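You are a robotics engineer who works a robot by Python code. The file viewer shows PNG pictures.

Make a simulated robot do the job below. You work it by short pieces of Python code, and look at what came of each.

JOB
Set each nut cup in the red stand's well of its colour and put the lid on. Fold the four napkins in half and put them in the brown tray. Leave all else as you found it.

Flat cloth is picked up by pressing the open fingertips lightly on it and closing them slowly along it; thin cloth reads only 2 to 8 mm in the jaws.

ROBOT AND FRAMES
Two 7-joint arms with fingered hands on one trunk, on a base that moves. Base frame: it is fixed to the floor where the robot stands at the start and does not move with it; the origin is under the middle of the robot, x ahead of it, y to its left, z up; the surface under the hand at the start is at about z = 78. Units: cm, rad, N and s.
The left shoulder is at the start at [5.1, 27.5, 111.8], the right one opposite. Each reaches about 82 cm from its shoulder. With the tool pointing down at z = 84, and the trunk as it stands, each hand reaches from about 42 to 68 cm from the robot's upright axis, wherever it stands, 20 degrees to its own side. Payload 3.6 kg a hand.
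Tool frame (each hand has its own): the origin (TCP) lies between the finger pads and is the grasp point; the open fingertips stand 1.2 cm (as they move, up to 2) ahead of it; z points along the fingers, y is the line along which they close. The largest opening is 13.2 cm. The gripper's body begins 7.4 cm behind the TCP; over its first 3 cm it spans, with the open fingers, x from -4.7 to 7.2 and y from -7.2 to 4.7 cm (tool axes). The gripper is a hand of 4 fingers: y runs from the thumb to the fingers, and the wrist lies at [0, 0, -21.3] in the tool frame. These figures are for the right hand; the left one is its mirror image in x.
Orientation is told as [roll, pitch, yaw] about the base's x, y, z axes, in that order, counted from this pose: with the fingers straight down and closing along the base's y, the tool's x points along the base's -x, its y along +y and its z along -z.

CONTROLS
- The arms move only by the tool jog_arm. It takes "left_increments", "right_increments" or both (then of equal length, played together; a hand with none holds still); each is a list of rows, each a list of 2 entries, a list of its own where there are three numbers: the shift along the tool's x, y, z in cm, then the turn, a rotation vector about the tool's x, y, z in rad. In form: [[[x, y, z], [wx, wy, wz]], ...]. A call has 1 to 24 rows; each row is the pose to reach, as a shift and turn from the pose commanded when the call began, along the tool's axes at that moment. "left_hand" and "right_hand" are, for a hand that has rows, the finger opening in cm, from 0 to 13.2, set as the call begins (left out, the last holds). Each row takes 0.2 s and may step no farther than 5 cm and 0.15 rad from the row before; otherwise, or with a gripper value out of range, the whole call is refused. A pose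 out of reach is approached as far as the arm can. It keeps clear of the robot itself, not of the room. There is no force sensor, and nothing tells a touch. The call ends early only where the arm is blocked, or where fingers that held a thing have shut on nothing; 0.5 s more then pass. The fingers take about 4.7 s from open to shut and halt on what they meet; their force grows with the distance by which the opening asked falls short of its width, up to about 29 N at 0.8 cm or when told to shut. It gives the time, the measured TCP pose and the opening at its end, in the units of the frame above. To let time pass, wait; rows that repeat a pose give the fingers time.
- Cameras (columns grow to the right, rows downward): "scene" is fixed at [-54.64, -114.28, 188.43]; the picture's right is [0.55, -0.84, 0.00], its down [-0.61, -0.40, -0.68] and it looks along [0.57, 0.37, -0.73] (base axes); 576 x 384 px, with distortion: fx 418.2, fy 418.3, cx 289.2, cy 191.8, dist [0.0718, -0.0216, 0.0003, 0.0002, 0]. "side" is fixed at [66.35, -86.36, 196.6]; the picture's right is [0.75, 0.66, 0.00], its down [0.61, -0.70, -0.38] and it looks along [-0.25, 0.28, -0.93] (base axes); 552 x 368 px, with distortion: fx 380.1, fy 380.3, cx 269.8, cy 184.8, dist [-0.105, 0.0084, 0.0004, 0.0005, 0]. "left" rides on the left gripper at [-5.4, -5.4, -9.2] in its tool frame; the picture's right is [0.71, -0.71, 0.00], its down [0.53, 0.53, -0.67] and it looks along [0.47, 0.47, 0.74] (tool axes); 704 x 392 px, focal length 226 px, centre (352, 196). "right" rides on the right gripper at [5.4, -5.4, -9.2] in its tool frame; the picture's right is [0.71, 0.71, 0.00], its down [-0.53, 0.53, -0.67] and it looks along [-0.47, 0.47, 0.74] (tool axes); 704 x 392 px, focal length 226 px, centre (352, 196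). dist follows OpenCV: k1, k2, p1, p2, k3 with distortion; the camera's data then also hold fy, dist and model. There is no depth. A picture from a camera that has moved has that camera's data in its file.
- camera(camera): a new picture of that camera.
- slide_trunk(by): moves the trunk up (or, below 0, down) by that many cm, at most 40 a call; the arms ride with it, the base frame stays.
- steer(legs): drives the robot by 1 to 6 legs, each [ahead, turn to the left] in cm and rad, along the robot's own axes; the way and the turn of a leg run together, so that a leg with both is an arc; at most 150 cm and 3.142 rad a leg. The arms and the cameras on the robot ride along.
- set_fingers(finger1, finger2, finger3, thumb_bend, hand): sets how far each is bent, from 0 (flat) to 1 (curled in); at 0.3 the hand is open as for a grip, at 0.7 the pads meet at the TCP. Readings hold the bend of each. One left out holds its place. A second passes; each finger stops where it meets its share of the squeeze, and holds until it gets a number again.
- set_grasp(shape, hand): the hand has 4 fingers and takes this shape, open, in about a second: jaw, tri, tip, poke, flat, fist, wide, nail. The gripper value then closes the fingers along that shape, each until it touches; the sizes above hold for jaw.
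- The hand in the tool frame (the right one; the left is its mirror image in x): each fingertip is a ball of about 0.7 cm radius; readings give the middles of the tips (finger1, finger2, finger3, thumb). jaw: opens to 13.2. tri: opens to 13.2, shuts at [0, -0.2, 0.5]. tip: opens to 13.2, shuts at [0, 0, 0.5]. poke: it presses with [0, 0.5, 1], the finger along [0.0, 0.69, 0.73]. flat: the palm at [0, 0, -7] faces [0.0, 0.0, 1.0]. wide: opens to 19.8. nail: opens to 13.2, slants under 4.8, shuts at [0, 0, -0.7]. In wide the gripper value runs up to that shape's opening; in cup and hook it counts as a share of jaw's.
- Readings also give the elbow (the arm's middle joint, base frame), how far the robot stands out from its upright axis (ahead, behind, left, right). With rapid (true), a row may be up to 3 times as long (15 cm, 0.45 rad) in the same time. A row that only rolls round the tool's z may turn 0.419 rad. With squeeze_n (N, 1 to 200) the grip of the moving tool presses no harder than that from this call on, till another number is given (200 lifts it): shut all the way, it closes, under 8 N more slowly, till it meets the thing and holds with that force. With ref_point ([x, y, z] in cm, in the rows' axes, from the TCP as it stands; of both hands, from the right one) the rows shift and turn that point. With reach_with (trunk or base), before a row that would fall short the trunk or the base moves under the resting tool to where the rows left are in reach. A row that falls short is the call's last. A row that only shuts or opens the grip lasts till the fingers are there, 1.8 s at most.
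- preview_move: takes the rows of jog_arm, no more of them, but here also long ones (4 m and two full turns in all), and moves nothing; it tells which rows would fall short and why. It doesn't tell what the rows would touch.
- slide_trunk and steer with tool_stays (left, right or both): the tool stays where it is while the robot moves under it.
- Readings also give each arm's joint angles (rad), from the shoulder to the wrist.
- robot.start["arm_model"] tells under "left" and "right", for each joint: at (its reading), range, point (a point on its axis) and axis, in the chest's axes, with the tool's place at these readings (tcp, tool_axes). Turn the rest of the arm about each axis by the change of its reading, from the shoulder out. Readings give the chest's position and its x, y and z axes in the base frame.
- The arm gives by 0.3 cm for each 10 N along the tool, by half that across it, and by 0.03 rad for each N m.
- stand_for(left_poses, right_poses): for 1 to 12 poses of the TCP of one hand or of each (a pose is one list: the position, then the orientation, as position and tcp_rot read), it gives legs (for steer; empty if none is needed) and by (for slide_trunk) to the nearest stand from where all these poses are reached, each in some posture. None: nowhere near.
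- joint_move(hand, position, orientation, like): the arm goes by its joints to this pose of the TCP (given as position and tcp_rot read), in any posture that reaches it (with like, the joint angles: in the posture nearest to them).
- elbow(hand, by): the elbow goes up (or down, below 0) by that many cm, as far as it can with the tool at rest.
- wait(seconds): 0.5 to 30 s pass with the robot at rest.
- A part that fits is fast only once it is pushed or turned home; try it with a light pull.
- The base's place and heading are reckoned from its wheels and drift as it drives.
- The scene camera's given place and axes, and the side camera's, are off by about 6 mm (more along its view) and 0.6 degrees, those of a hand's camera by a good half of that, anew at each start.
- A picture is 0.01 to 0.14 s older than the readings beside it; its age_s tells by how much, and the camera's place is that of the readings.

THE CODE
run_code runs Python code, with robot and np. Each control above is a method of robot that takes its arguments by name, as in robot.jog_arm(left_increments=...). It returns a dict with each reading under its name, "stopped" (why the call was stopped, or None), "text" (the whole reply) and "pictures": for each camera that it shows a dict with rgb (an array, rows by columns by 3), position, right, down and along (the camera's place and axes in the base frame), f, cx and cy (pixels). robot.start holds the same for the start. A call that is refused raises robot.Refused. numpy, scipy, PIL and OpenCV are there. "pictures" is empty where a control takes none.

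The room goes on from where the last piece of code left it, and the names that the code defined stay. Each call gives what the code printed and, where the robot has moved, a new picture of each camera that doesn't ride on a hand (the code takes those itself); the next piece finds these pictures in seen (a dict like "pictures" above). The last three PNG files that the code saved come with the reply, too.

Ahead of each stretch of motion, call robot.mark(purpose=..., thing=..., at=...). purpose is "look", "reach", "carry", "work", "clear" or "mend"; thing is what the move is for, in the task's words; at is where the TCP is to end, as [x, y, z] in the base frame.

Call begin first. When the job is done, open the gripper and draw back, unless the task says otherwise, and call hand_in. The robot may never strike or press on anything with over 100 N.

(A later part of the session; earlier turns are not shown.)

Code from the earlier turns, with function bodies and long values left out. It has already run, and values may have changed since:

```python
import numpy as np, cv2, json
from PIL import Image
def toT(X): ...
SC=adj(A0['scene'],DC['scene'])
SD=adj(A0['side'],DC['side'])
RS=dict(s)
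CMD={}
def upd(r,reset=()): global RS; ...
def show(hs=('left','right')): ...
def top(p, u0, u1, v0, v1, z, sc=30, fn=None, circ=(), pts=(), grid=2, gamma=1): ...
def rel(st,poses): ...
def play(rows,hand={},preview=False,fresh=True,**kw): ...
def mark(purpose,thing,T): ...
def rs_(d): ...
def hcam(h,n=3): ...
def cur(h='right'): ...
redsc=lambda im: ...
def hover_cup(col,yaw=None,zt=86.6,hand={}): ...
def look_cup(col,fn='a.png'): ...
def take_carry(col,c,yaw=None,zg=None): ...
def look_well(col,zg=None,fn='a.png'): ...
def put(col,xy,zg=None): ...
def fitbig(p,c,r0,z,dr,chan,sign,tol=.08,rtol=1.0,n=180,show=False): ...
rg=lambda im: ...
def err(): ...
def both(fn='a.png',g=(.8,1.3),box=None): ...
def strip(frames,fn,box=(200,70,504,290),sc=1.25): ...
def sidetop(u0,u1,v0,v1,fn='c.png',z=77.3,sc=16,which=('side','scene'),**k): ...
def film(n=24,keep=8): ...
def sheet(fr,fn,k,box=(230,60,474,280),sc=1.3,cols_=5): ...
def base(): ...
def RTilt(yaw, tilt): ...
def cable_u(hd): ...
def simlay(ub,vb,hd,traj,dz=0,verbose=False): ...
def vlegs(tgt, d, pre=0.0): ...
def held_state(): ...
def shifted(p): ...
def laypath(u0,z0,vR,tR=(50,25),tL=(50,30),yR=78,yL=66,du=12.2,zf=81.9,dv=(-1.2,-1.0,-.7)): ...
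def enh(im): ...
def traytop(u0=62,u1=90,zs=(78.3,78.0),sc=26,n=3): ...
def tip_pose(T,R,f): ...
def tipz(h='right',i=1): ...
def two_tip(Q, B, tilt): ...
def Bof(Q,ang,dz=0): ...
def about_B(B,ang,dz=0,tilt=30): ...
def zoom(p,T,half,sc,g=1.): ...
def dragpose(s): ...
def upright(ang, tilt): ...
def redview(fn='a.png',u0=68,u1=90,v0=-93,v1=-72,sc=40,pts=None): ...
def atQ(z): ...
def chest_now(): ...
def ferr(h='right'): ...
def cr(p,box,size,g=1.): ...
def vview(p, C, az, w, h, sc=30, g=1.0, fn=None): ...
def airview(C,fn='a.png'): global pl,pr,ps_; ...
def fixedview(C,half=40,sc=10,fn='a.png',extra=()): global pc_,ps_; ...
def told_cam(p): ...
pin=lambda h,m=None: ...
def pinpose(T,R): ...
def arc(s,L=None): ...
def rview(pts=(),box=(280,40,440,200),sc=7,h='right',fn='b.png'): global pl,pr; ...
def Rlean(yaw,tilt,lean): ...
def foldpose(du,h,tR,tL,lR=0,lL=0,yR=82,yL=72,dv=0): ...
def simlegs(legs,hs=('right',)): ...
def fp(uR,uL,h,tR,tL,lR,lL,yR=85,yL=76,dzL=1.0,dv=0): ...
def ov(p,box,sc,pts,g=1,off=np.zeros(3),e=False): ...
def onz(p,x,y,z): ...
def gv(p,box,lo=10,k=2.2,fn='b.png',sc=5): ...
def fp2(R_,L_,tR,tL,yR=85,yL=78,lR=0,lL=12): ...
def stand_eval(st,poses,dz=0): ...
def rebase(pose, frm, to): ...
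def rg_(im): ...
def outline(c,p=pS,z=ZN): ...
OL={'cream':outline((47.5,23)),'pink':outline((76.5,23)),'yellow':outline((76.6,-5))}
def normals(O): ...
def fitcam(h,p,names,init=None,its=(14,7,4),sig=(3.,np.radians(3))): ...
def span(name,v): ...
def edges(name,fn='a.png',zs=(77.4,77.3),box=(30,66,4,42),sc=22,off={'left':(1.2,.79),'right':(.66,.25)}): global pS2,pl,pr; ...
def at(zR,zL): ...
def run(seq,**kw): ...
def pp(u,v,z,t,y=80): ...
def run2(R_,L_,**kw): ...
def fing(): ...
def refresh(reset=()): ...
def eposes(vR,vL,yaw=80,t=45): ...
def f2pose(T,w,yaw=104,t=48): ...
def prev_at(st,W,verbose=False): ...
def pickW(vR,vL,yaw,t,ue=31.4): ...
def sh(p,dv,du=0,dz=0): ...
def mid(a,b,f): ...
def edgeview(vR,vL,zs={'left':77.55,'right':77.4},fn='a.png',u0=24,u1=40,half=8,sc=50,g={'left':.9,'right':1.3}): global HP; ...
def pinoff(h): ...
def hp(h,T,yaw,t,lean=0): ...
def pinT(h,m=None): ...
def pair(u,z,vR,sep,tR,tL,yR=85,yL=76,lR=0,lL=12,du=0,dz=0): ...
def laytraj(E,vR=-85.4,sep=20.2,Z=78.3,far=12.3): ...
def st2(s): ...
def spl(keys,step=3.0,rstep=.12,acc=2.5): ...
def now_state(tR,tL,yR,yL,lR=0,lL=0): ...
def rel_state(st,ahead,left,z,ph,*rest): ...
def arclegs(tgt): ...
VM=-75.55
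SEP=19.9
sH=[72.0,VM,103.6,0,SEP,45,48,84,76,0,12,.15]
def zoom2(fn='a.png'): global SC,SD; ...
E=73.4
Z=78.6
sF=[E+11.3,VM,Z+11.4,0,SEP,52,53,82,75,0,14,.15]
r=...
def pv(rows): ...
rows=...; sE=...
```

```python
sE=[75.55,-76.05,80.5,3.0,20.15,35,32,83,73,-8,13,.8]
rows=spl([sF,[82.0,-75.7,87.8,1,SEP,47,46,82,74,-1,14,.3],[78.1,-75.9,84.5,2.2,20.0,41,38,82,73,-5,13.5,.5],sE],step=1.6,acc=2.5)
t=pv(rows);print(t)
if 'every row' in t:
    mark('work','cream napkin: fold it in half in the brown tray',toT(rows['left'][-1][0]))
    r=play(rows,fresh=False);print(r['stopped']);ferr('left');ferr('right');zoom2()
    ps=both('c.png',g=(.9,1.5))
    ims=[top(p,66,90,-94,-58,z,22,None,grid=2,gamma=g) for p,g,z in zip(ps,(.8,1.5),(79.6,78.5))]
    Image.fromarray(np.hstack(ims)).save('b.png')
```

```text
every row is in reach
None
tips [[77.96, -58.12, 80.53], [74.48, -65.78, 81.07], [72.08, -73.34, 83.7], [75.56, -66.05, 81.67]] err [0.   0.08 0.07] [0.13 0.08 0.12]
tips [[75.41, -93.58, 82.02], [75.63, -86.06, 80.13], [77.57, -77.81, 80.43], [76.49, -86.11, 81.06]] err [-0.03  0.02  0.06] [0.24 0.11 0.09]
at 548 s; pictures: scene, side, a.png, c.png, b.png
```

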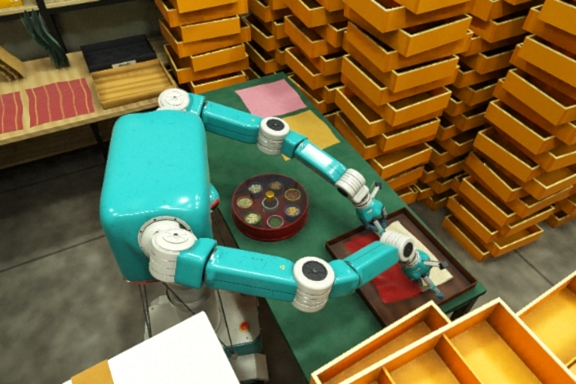

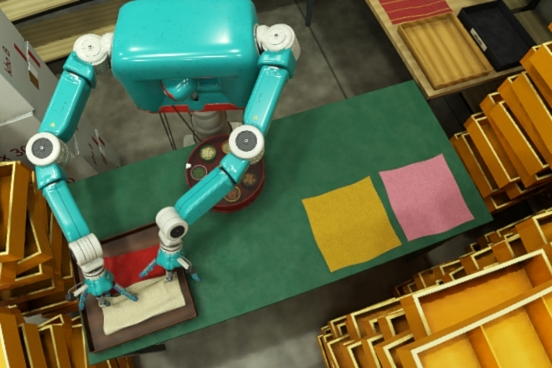

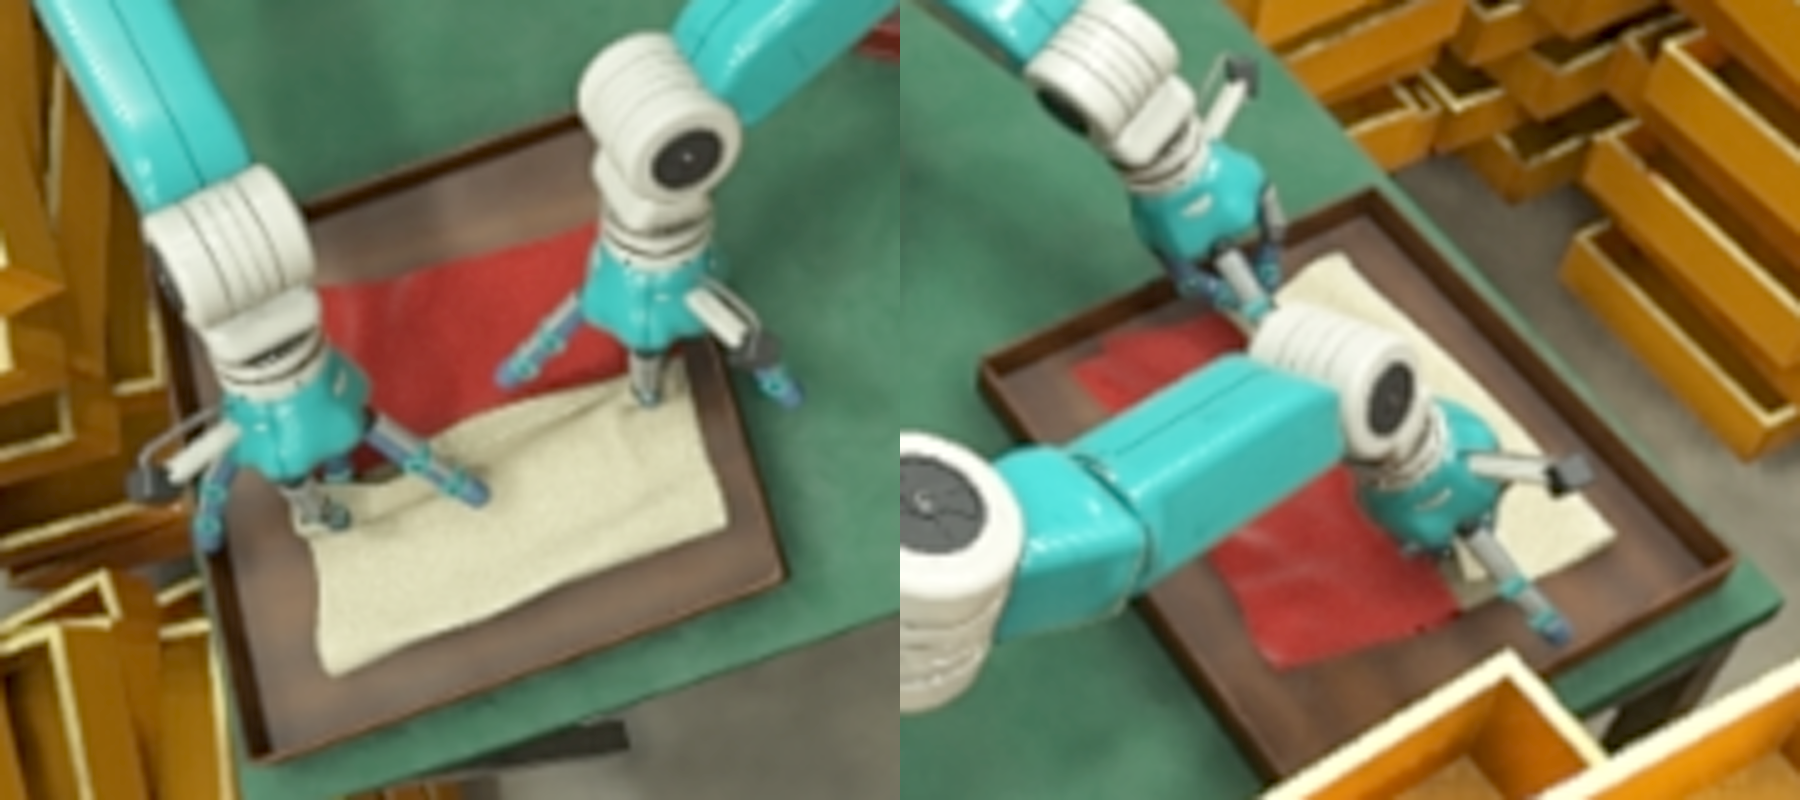

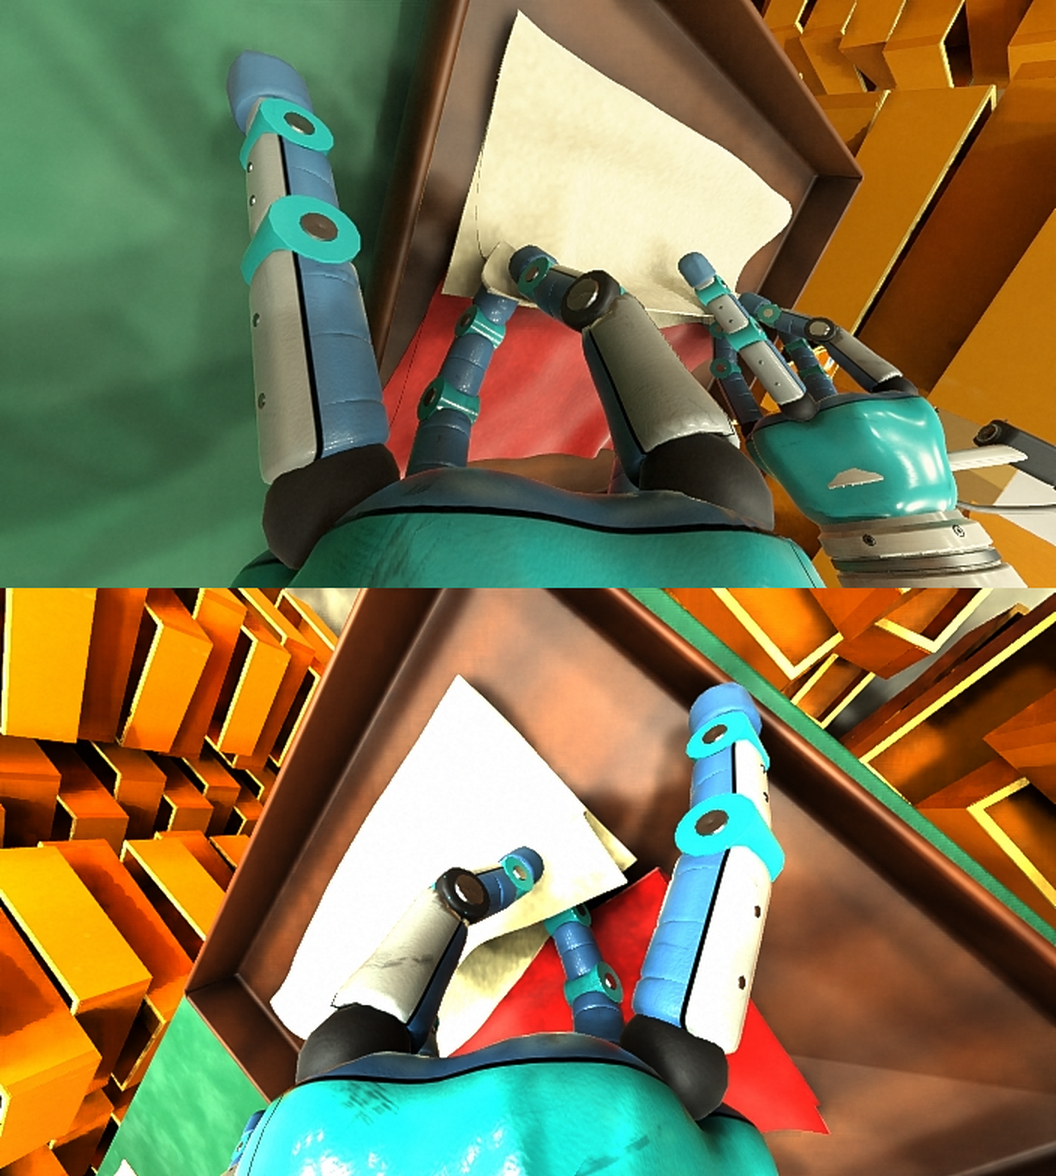

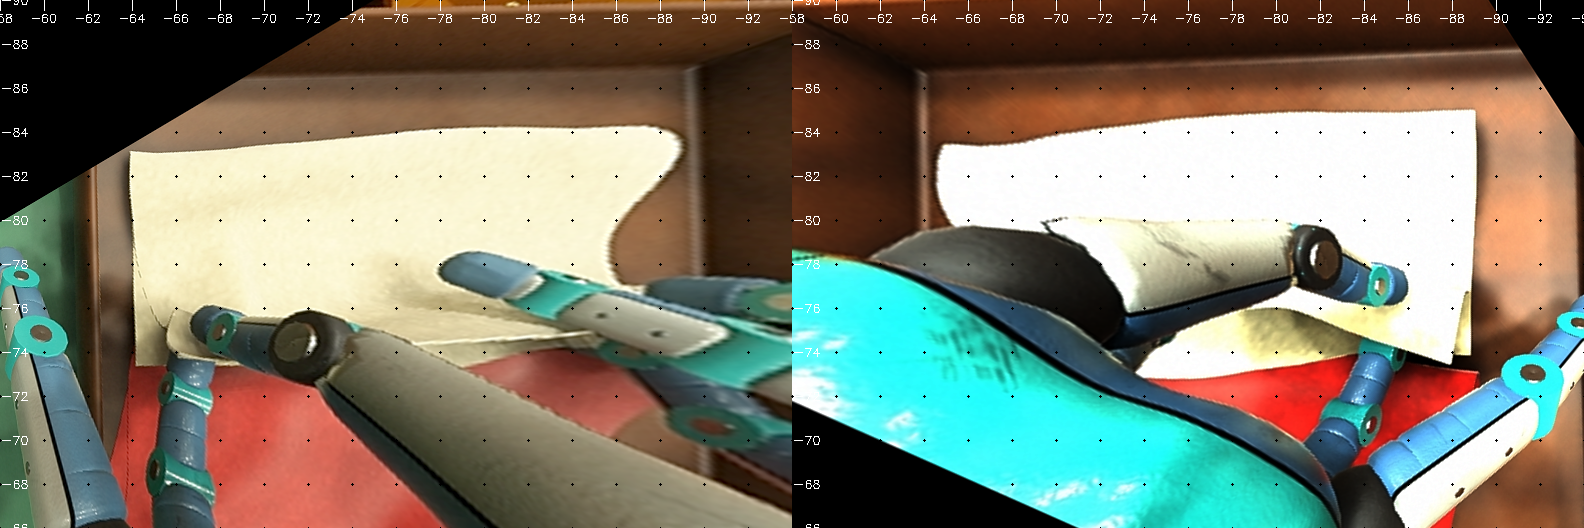

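```python
c={h:CMD[h] for h in('left','right')}
seq=[(0,0),(0,.1),(0,.25),(-.15,.4),(-.6,.5),(-1.3,.6),(-2.0,.75),(-2.5,1.0),(-2.7,1.3)]
rows={h:[sh(c[h],0,du,dz+(.15*min(1,-du) if h=='right' else -.15*min(1,-du))) for du,dz in seq] for h in c}
t=pv(rows);print(t)
if 'every row' in t:
    mark('clear','cream napkin',toT(rows['left'][-1][0]))
    r=play(rows,hand={'left':2.6,'right':2.6},fresh=False);print(r['stopped'],RS['left_width'],RS['right_width']);ferr('left');ferr('right');zoom2()
    ps=both('c.png',g=(.9,1.5))
    ims=[top(p,66,90,-94,-58,z,22,None,grid=2,gamma=g) for p,g,z in zip(ps,(.8,1.5),(79.6,78.5))]
    Image.fromarray(np.hstack(ims)).save('b.png')
```

```text
every row is in reach
None 2.72 2.75
tips [[75.36, -56.78, 82.09], [70.9, -65.55, 81.78], [68.73, -73.96, 85.57], [74.14, -66.33, 83.93]] err [0.04 0.05 0.05] [0.13 0.08 0.12]
tips [[71.53, -95.34, 84.85], [72.31, -85.97, 81.34], [74.58, -76.85, 82.44], [75.54, -86.28, 83.66]] err [ 0.   -0.01  0.08] [0.12 0.05 0.2 ]
at 554 s; pictures: scene, side, a.png, c.png, b.png
```

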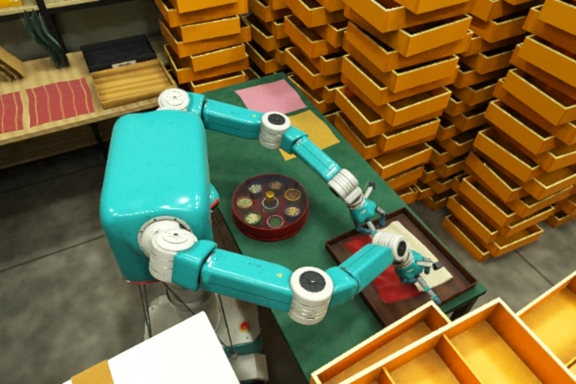

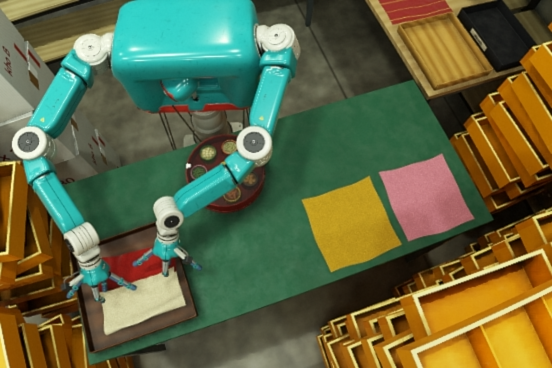

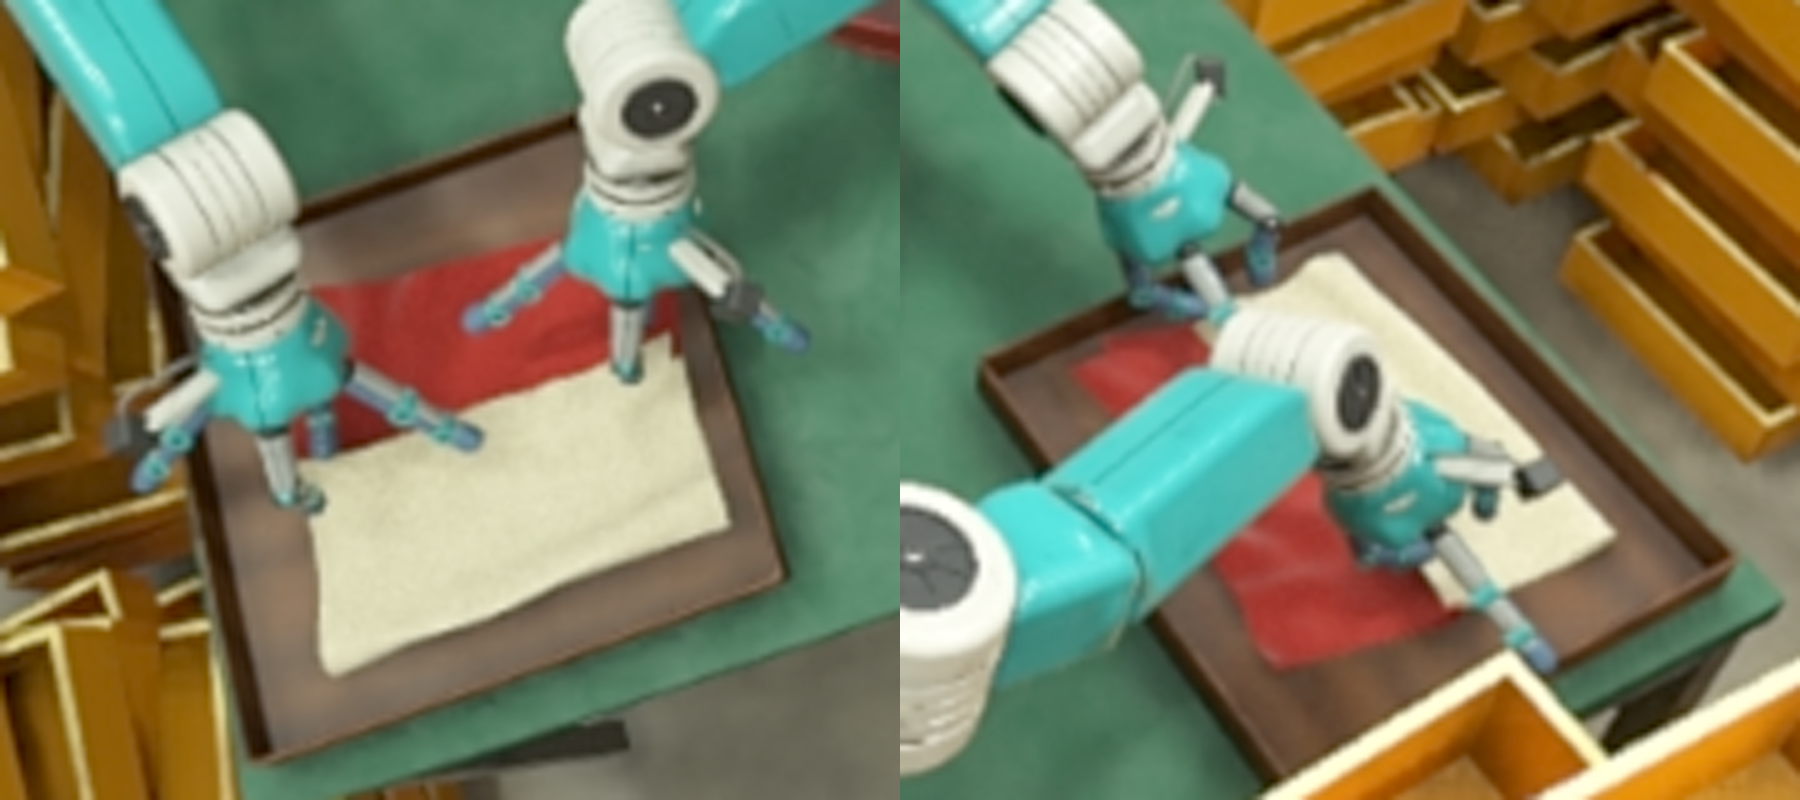

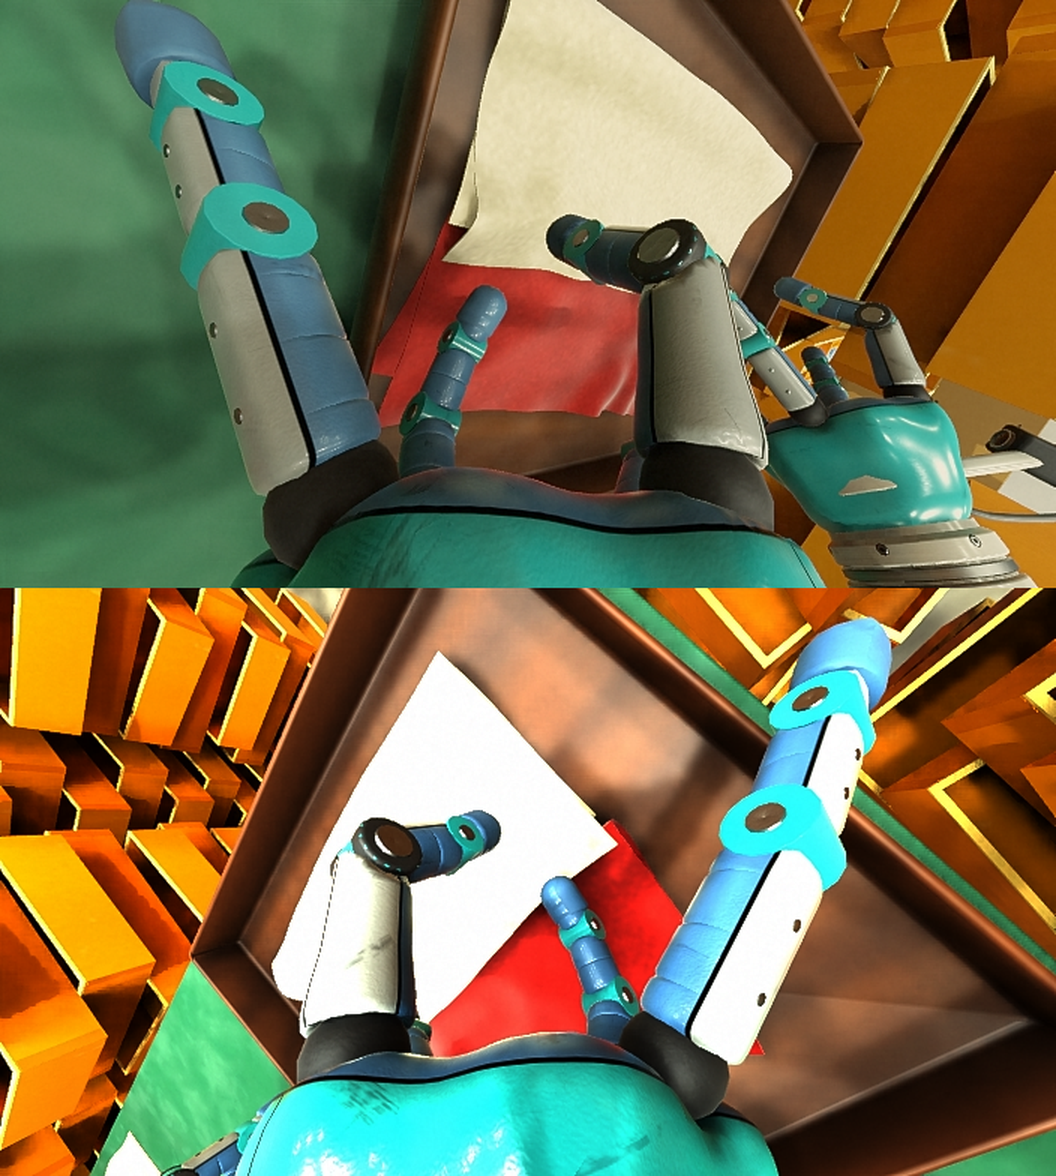

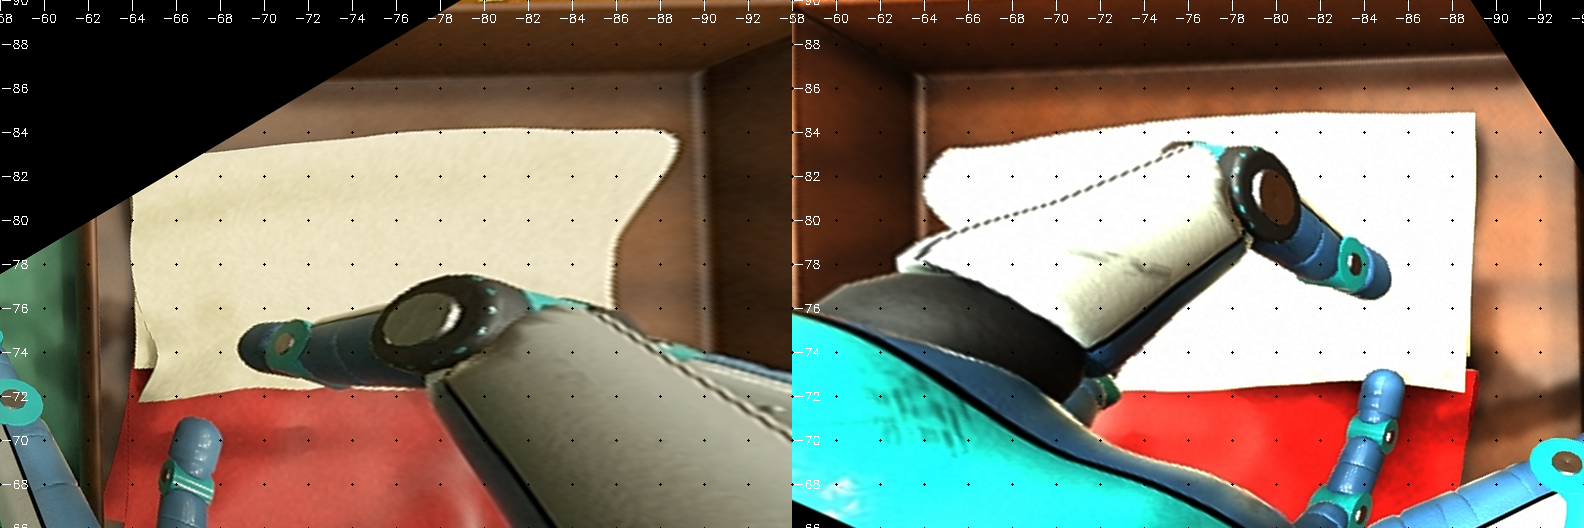

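```python
for n in('yellow','pink'):
    O=OL[n];m=O[:,0]<O[:,0].mean()-10;S=O[m];print(n,[(v,round(float(S[np.abs(S[:,1]-v)<.8][:,0].min()),1)) for v in np.round(np.linspace(O[:,1].min()+1.5,O[:,1].max()-1.5,7),1)],O[:,1].min().round(1),O[:,1].max().round(1))
def dragW(u,vR,vL,t=28,yaw=80): return {h:[f2pose([u-2,v,90],5.6,yaw,t),f2pose([u,v,78.2],5.6,yaw,t),f2pose([u-4,v,78.2],5.6,yaw,t)] for h,v in(('right',vR),('left',vL))}
for vb in(-15,-11,-7):
    print(vb,prev_at((12,vb,0),dragW(69.5,-16,4.5)),prev_at((-19,vb,0),pickW(-16,4.5,80,48)))
```

```text
yellow [(np.float64(-17.0), 64.0), (np.float64(-13.2), 64.4), (np.float64(-9.3), 64.5), (np.float64(-5.5), 64.4), (np.float64(-1.7), 64.4), (np.float64(2.1), 64.3), (np.float64(5.9), 63.7)] -18.5 7.4
pink [(np.float64(11.1), 63.4), (np.float64(15.1), 63.9), (np.float64(19.0), 64.3), (np.float64(22.9), 64.3), (np.float64(26.8), 64.6), (np.float64(30.7), 64.8), (np.float64(34.6), 64.4)] 9.6 36.1
-15 ['every row is in reach'] ['left hand would fall short: row 1, 2, 3 (row 1: joint 5 at its end (1 is at the shoulder); short by 1.7 cm and 0.017 rad; another posture of the arm reaches the last pose']
-11 ['every row is in reach'] ['left hand would fall short: row 1 (row 1: joint 5 at its end (1 is at the shoulder); short by 0.6 cm and 0.0 rad; another posture of the arm reaches the last pose; with r']
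-7 ['every row is in reach'] ['every row is in reach']
at 554 s; pictures: scene, side
```

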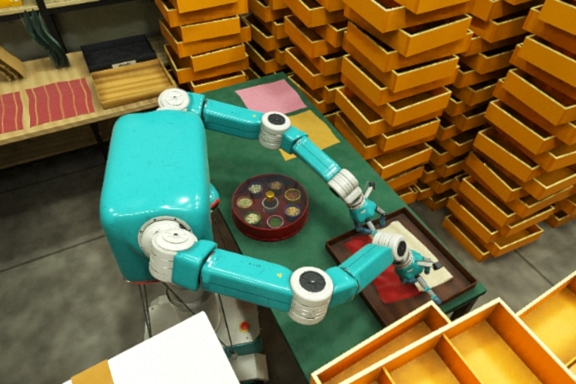

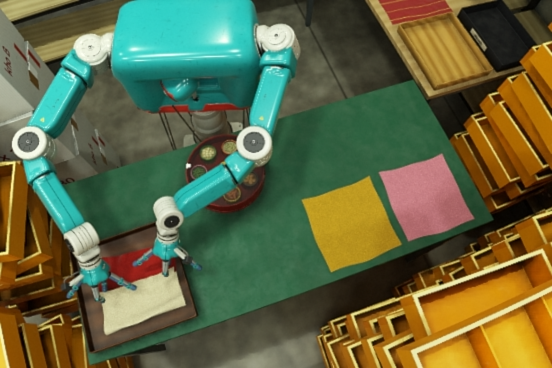

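```python
def pickW2(vR,vL,yaw=80,t=48):
    D=dragW(36,vR,vL);P=pickW(vR,vL,yaw,t);return {h:[D[h][0],D[h][1],f2pose([29,{'right':vR,'left':vL}[h],80],5.6,yaw,40)]+P[h] for h in D}
for st in[(8,-14,0),(8,-10,0),(6,-14,0)]:
    print(st,prev_at(st,dragW(69.5,-16,4.5)),prev_at((st[0]-33,st[1],0),pickW2(-16,4.5)))
legs=vlegs((7,-13,0),26,0);simlegs(legs,('right','left'))
```

```text
(8, -14, 0) ['every row is in reach'] ['every row is in reach']
(8, -10, 0) ['every row is in reach'] ['every row is in reach']
(6, -14, 0) ['every row is in reach'] ['every row is in reach']
cusp -10.1 -31.3 h0 94.0 arc 28.1 -94.0
2.3 -35.2 -17.2 lim 14.4 [[21.8, -84.6, 107.5], [41.2, -27.3, 104.8]]
-10.1 -31.3 -17.2 lim 14.4 [[9.4, -80.7, 107.5], [28.8, -23.5, 104.8]]
-10.1 -31.3 38.4 lim 11.7 [[41.7, -43.2, 107.5], [5.4, 5.2, 104.8]]
-10.1 -31.3 94.0 lim 15.5 [[28.9, 4.7, 107.5], [-31.5, 2.1, 104.8]]
-5.5 -18.4 47.0 lim 11.2 [[47.4, -22.4, 107.5], [4.3, 20.0, 104.8]]
7.0 -13.0 0.0 lim 16.8 [[40.2, -54.4, 107.5], [41.9, 6.0, 104.8]]
at 554 s; pictures: scene, side
```

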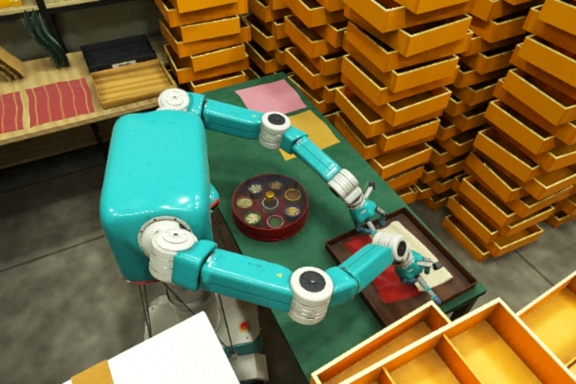

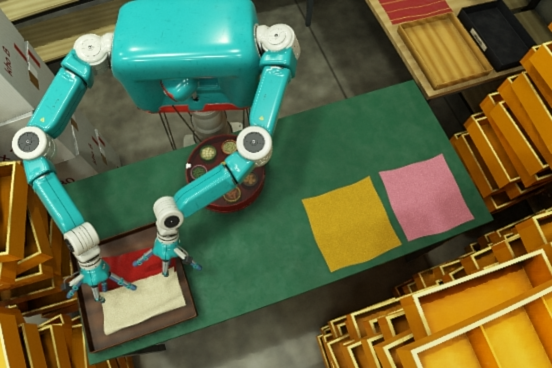

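```python
b=base();s0=now_state(35,32,86,76,-8,13);print(np.round(s0,1))
s1=list(s0);s1[0]-=1;s1[2]+=5;s1[1]+=.5
sT=rel_state(b,59,7.2,93,0,20.4,28,28,80,80,0,0,0)
sM=[(s1[0]+sT[0])/2,s1[1]+8,91.5,-4,20.4,32,30,81,76,-4,8,0]
rows=spl([s0,s1,sM,sT],step=4,acc=2);t=pv(rows);print(len(rows['left']),t)
if 'every row' in t:
    mark('reach','yellow napkin',[69,4.5,79])
    r=play(rows,hand={'left':5.6,'right':5.6},fresh=False);print(r['stopped']);show();ferr('left');ferr('right')
    legs=vlegs((7,-13.5,0),34,-8);simlegs(legs,('right','left'))
    zoom2()
```

```text
[ 72.9 -76.1  82.    3.   20.1  35.   32.   83.   73.   -8.   13.    0.5]
10 every row is in reach
None
t 556.7 base [ 14.74 -39.01] -17.2 chest [-6.02, -42.22, 109.0] [0.6766, -0.7343, -0.0543]
left [ 76.23 -39.7   93.83] [-28.02   0.    62.63] w 5.68 elbow [ 58.47  -7.48 112.  ] q [1.461, 0.913, -1.203, 1.676, -1.916, 1.293, 0.937]
right [ 70.51 -59.39  93.89] [-28.07   0.    62.98] w 5.71 elbow [ 41.42 -75.61 114.21] q [1.705, 0.412, -1.375, 1.285, -1.927, 1.428, 1.428]
tips [[80.29, -31.07, 94.52], [73.71, -38.43, 91.72], [71.67, -47.72, 94.42], [79.17, -41.23, 95.01]] err [0.   0.11 0.05] [0.02 0.09 0.17]
tips [[65.67, -67.76, 94.78], [68.03, -58.13, 91.81], [74.39, -51.0, 94.48], [73.38, -60.87, 95.11]] err [ 0.01  0.06 -0.  ] [ 0.07 -0.07 -0.14]
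cusp -16.9 -26.7 h0 57.9 arc 28.6 -57.9
-1.3 -33.4 -21.2 lim 13.7 [[22.7, -71.8, 114.2], [44.5, -5.0, 112.0]]
-16.9 -26.7 -25.2 lim 13.2 [[4.4, -66.7, 114.2], [30.8, -1.6, 112.0]]
-16.9 -26.7 16.4 lim 15.2 [[25.5, -42.5, 114.2], [2.1, 23.7, 112.0]]
-16.9 -26.7 57.9 lim 11.0 [[25.3, -10.4, 114.2], [-36.1, 23.6, 112.0]]
-6.7 -17.0 28.9 lim 12.9 [[38.2, -23.2, 114.2], [0.9, 36.3, 112.0]]
7.0 -13.5 0.0 lim 16.8 [[43.3, -40.6, 114.2], [39.5, 29.5, 112.0]]
at 557 s; pictures: scene, side, a.png
```

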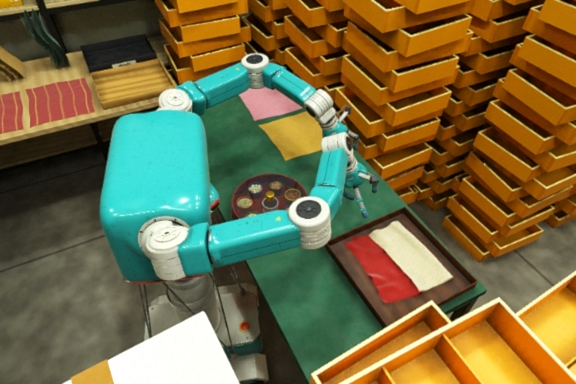

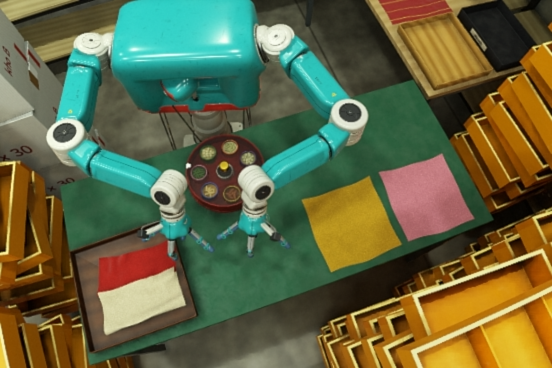

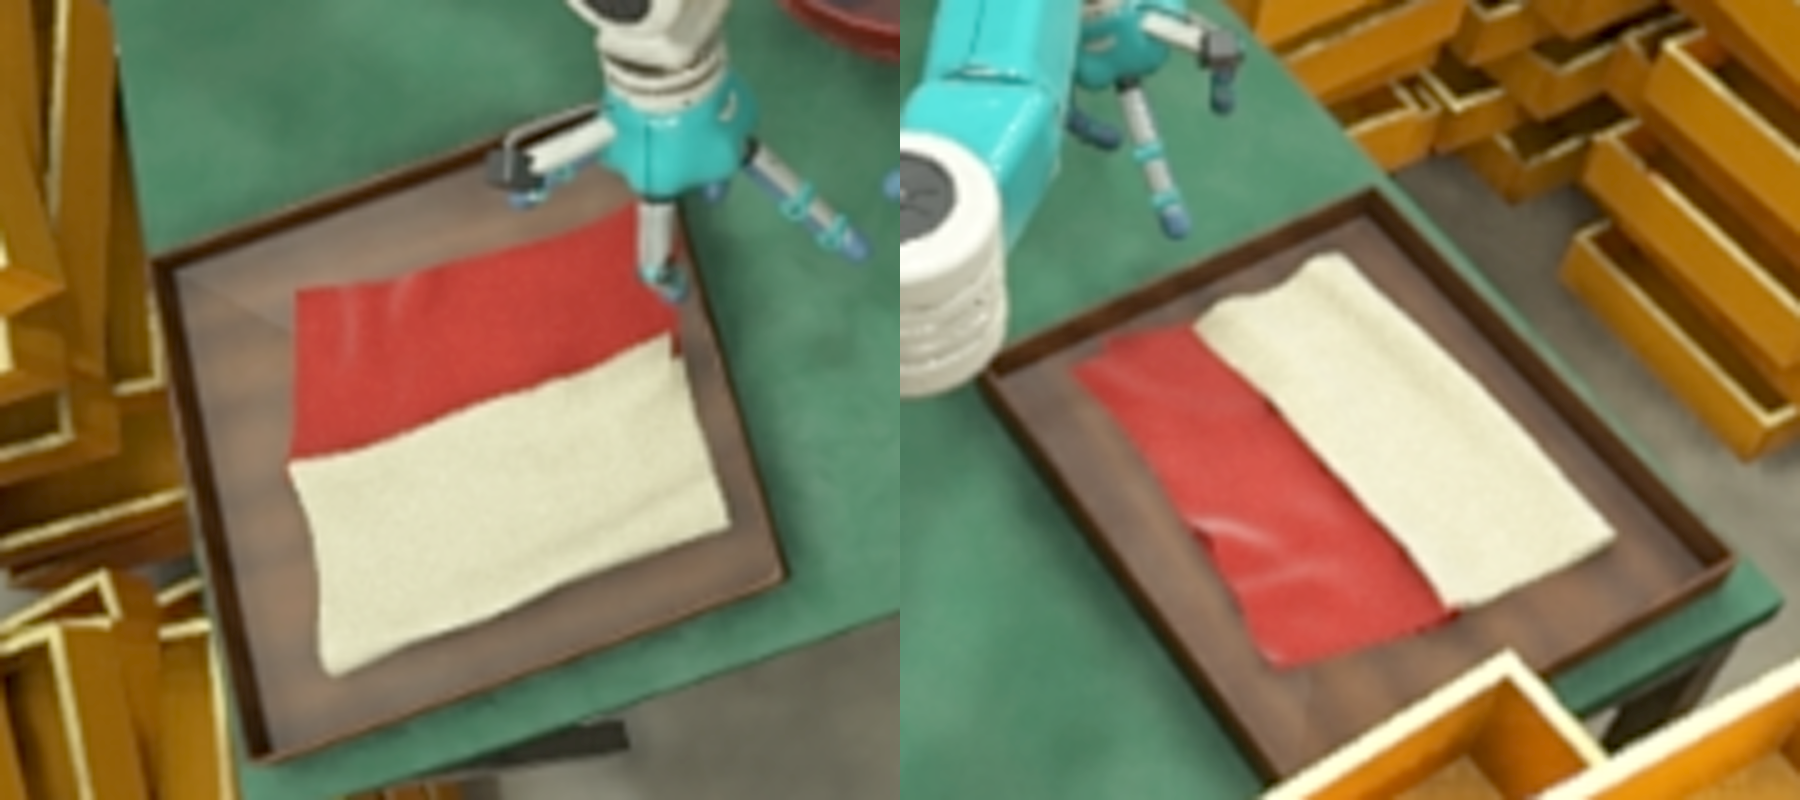

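```python
ps=both('c.png',g=(.9,1.2))
ims=[top(p,56,80,-80,-56,z,32,None,grid=1,gamma=g) for p,g,z in zip(ps,(.8,1.),(78.45,78.3))]
Image.fromarray(np.hstack(ims)).save('b.png')
top(SD,56,92,-94,-58,78.1,25,'a.png',grid=2,gamma=.7);
```

```text
at 557 s; pictures: c.png, b.png, a.png
```

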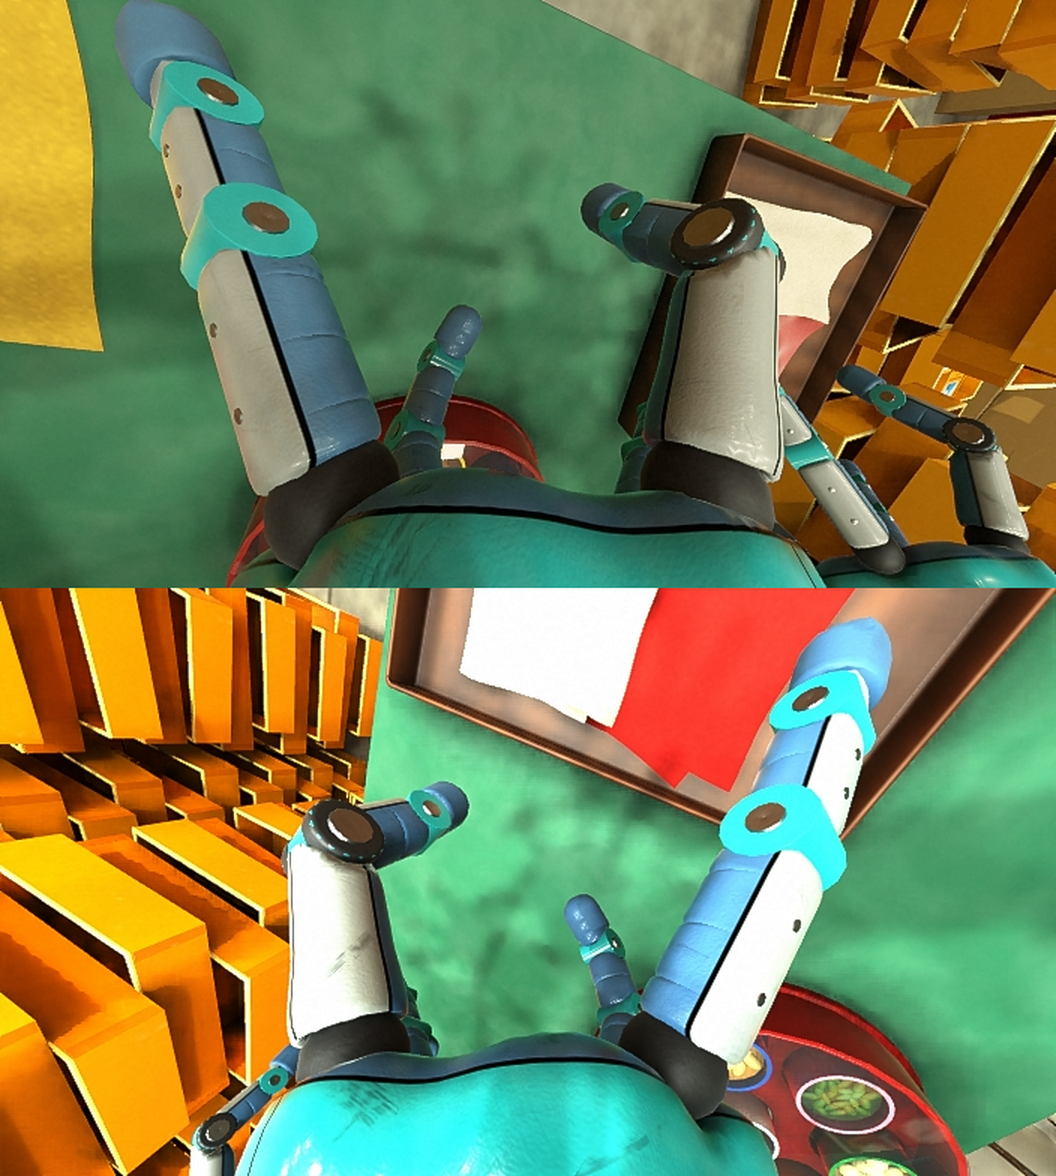

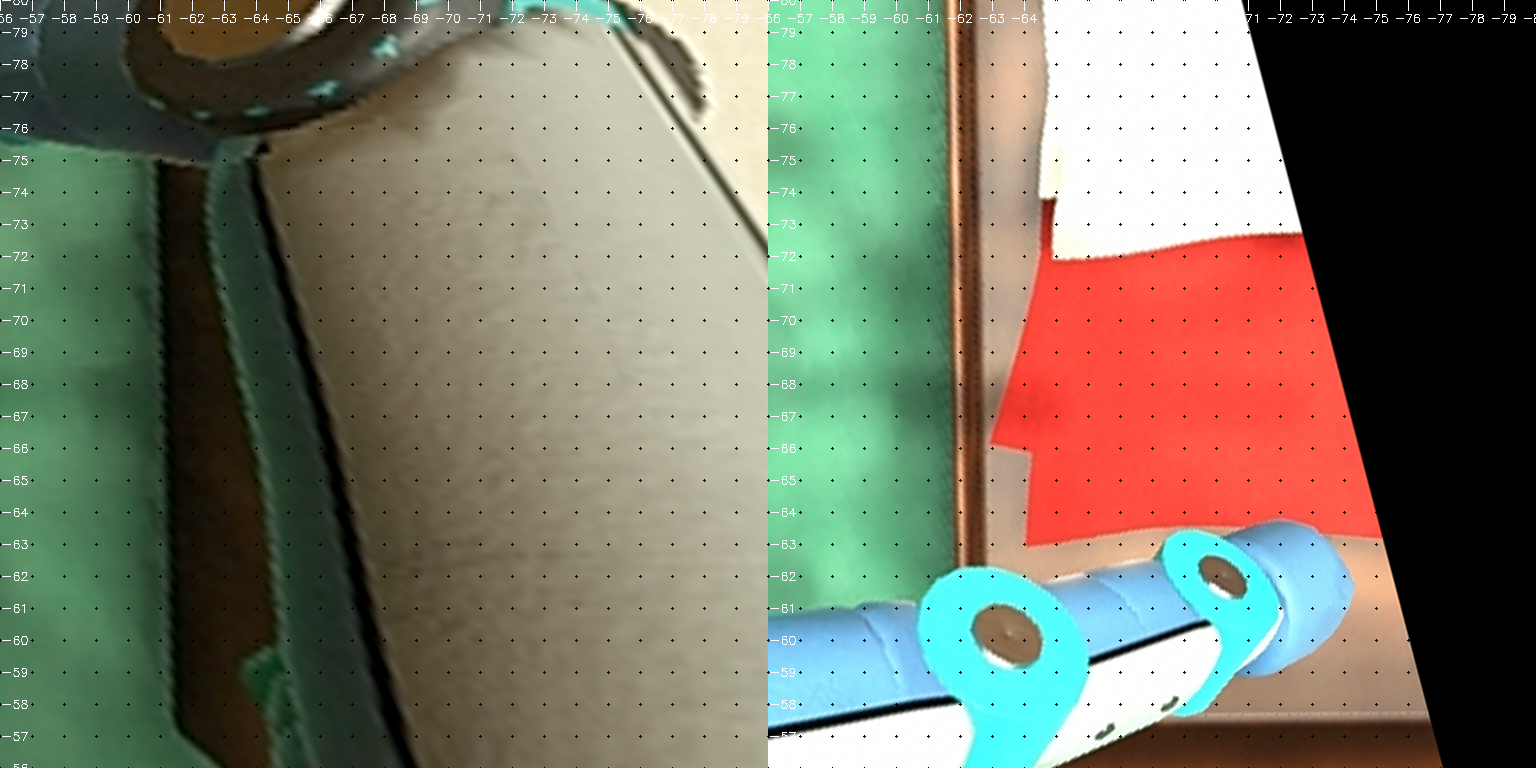

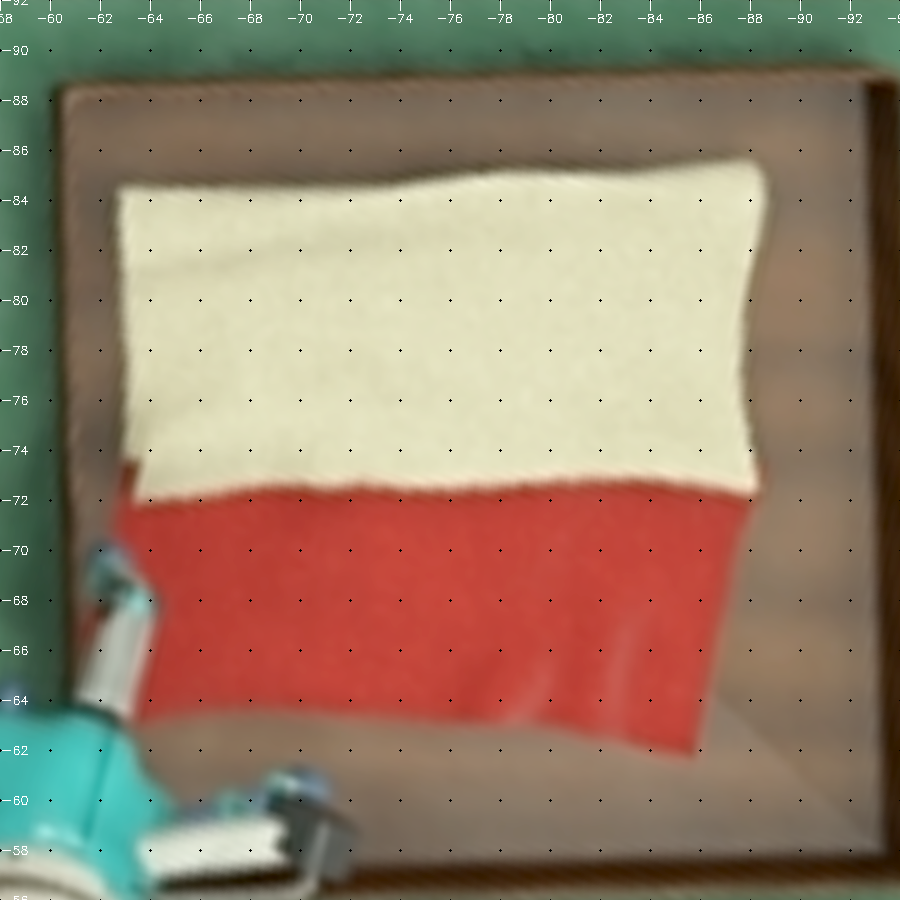

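```python
mark('reach','yellow napkin',[69,4.5,79])
r=upd(robot.steer(legs=legs),('left','right'));print(r['stopped']);show()
ps=both('c.png',g=(.9,1.2))
ims=[top(p,56,92,-24,14,z,20,None,pts=[tuple(tipz(h,1)[:2]) for h in('left','right')],grid=2,gamma=g) for p,g,z in zip(ps,(.8,1.),(77.7,77.55))]
Image.fromarray(np.hstack(ims)).save('b.png')
```

```text
None
t 565.9 base [  6.48 -13.87] 0.0 chest [0.01, -15.44, 109.02] [0.8654, -0.4981, -0.0543]
left [65.35  4.55 93.86] [-27.79   0.06  80.05] w 5.68 elbow [ 38.81  30.   112.01] q [1.459, 0.911, -1.199, 1.674, -1.913, 1.295, 0.935]
right [ 65.84 -15.92  93.89] [-28.19   0.11  79.99] w 5.71 elbow [ 42.83 -40.06 114.19] q [1.707, 0.41, -1.375, 1.281, -1.929, 1.429, 1.433]
at 566 s; pictures: scene, side, c.png, b.png
```

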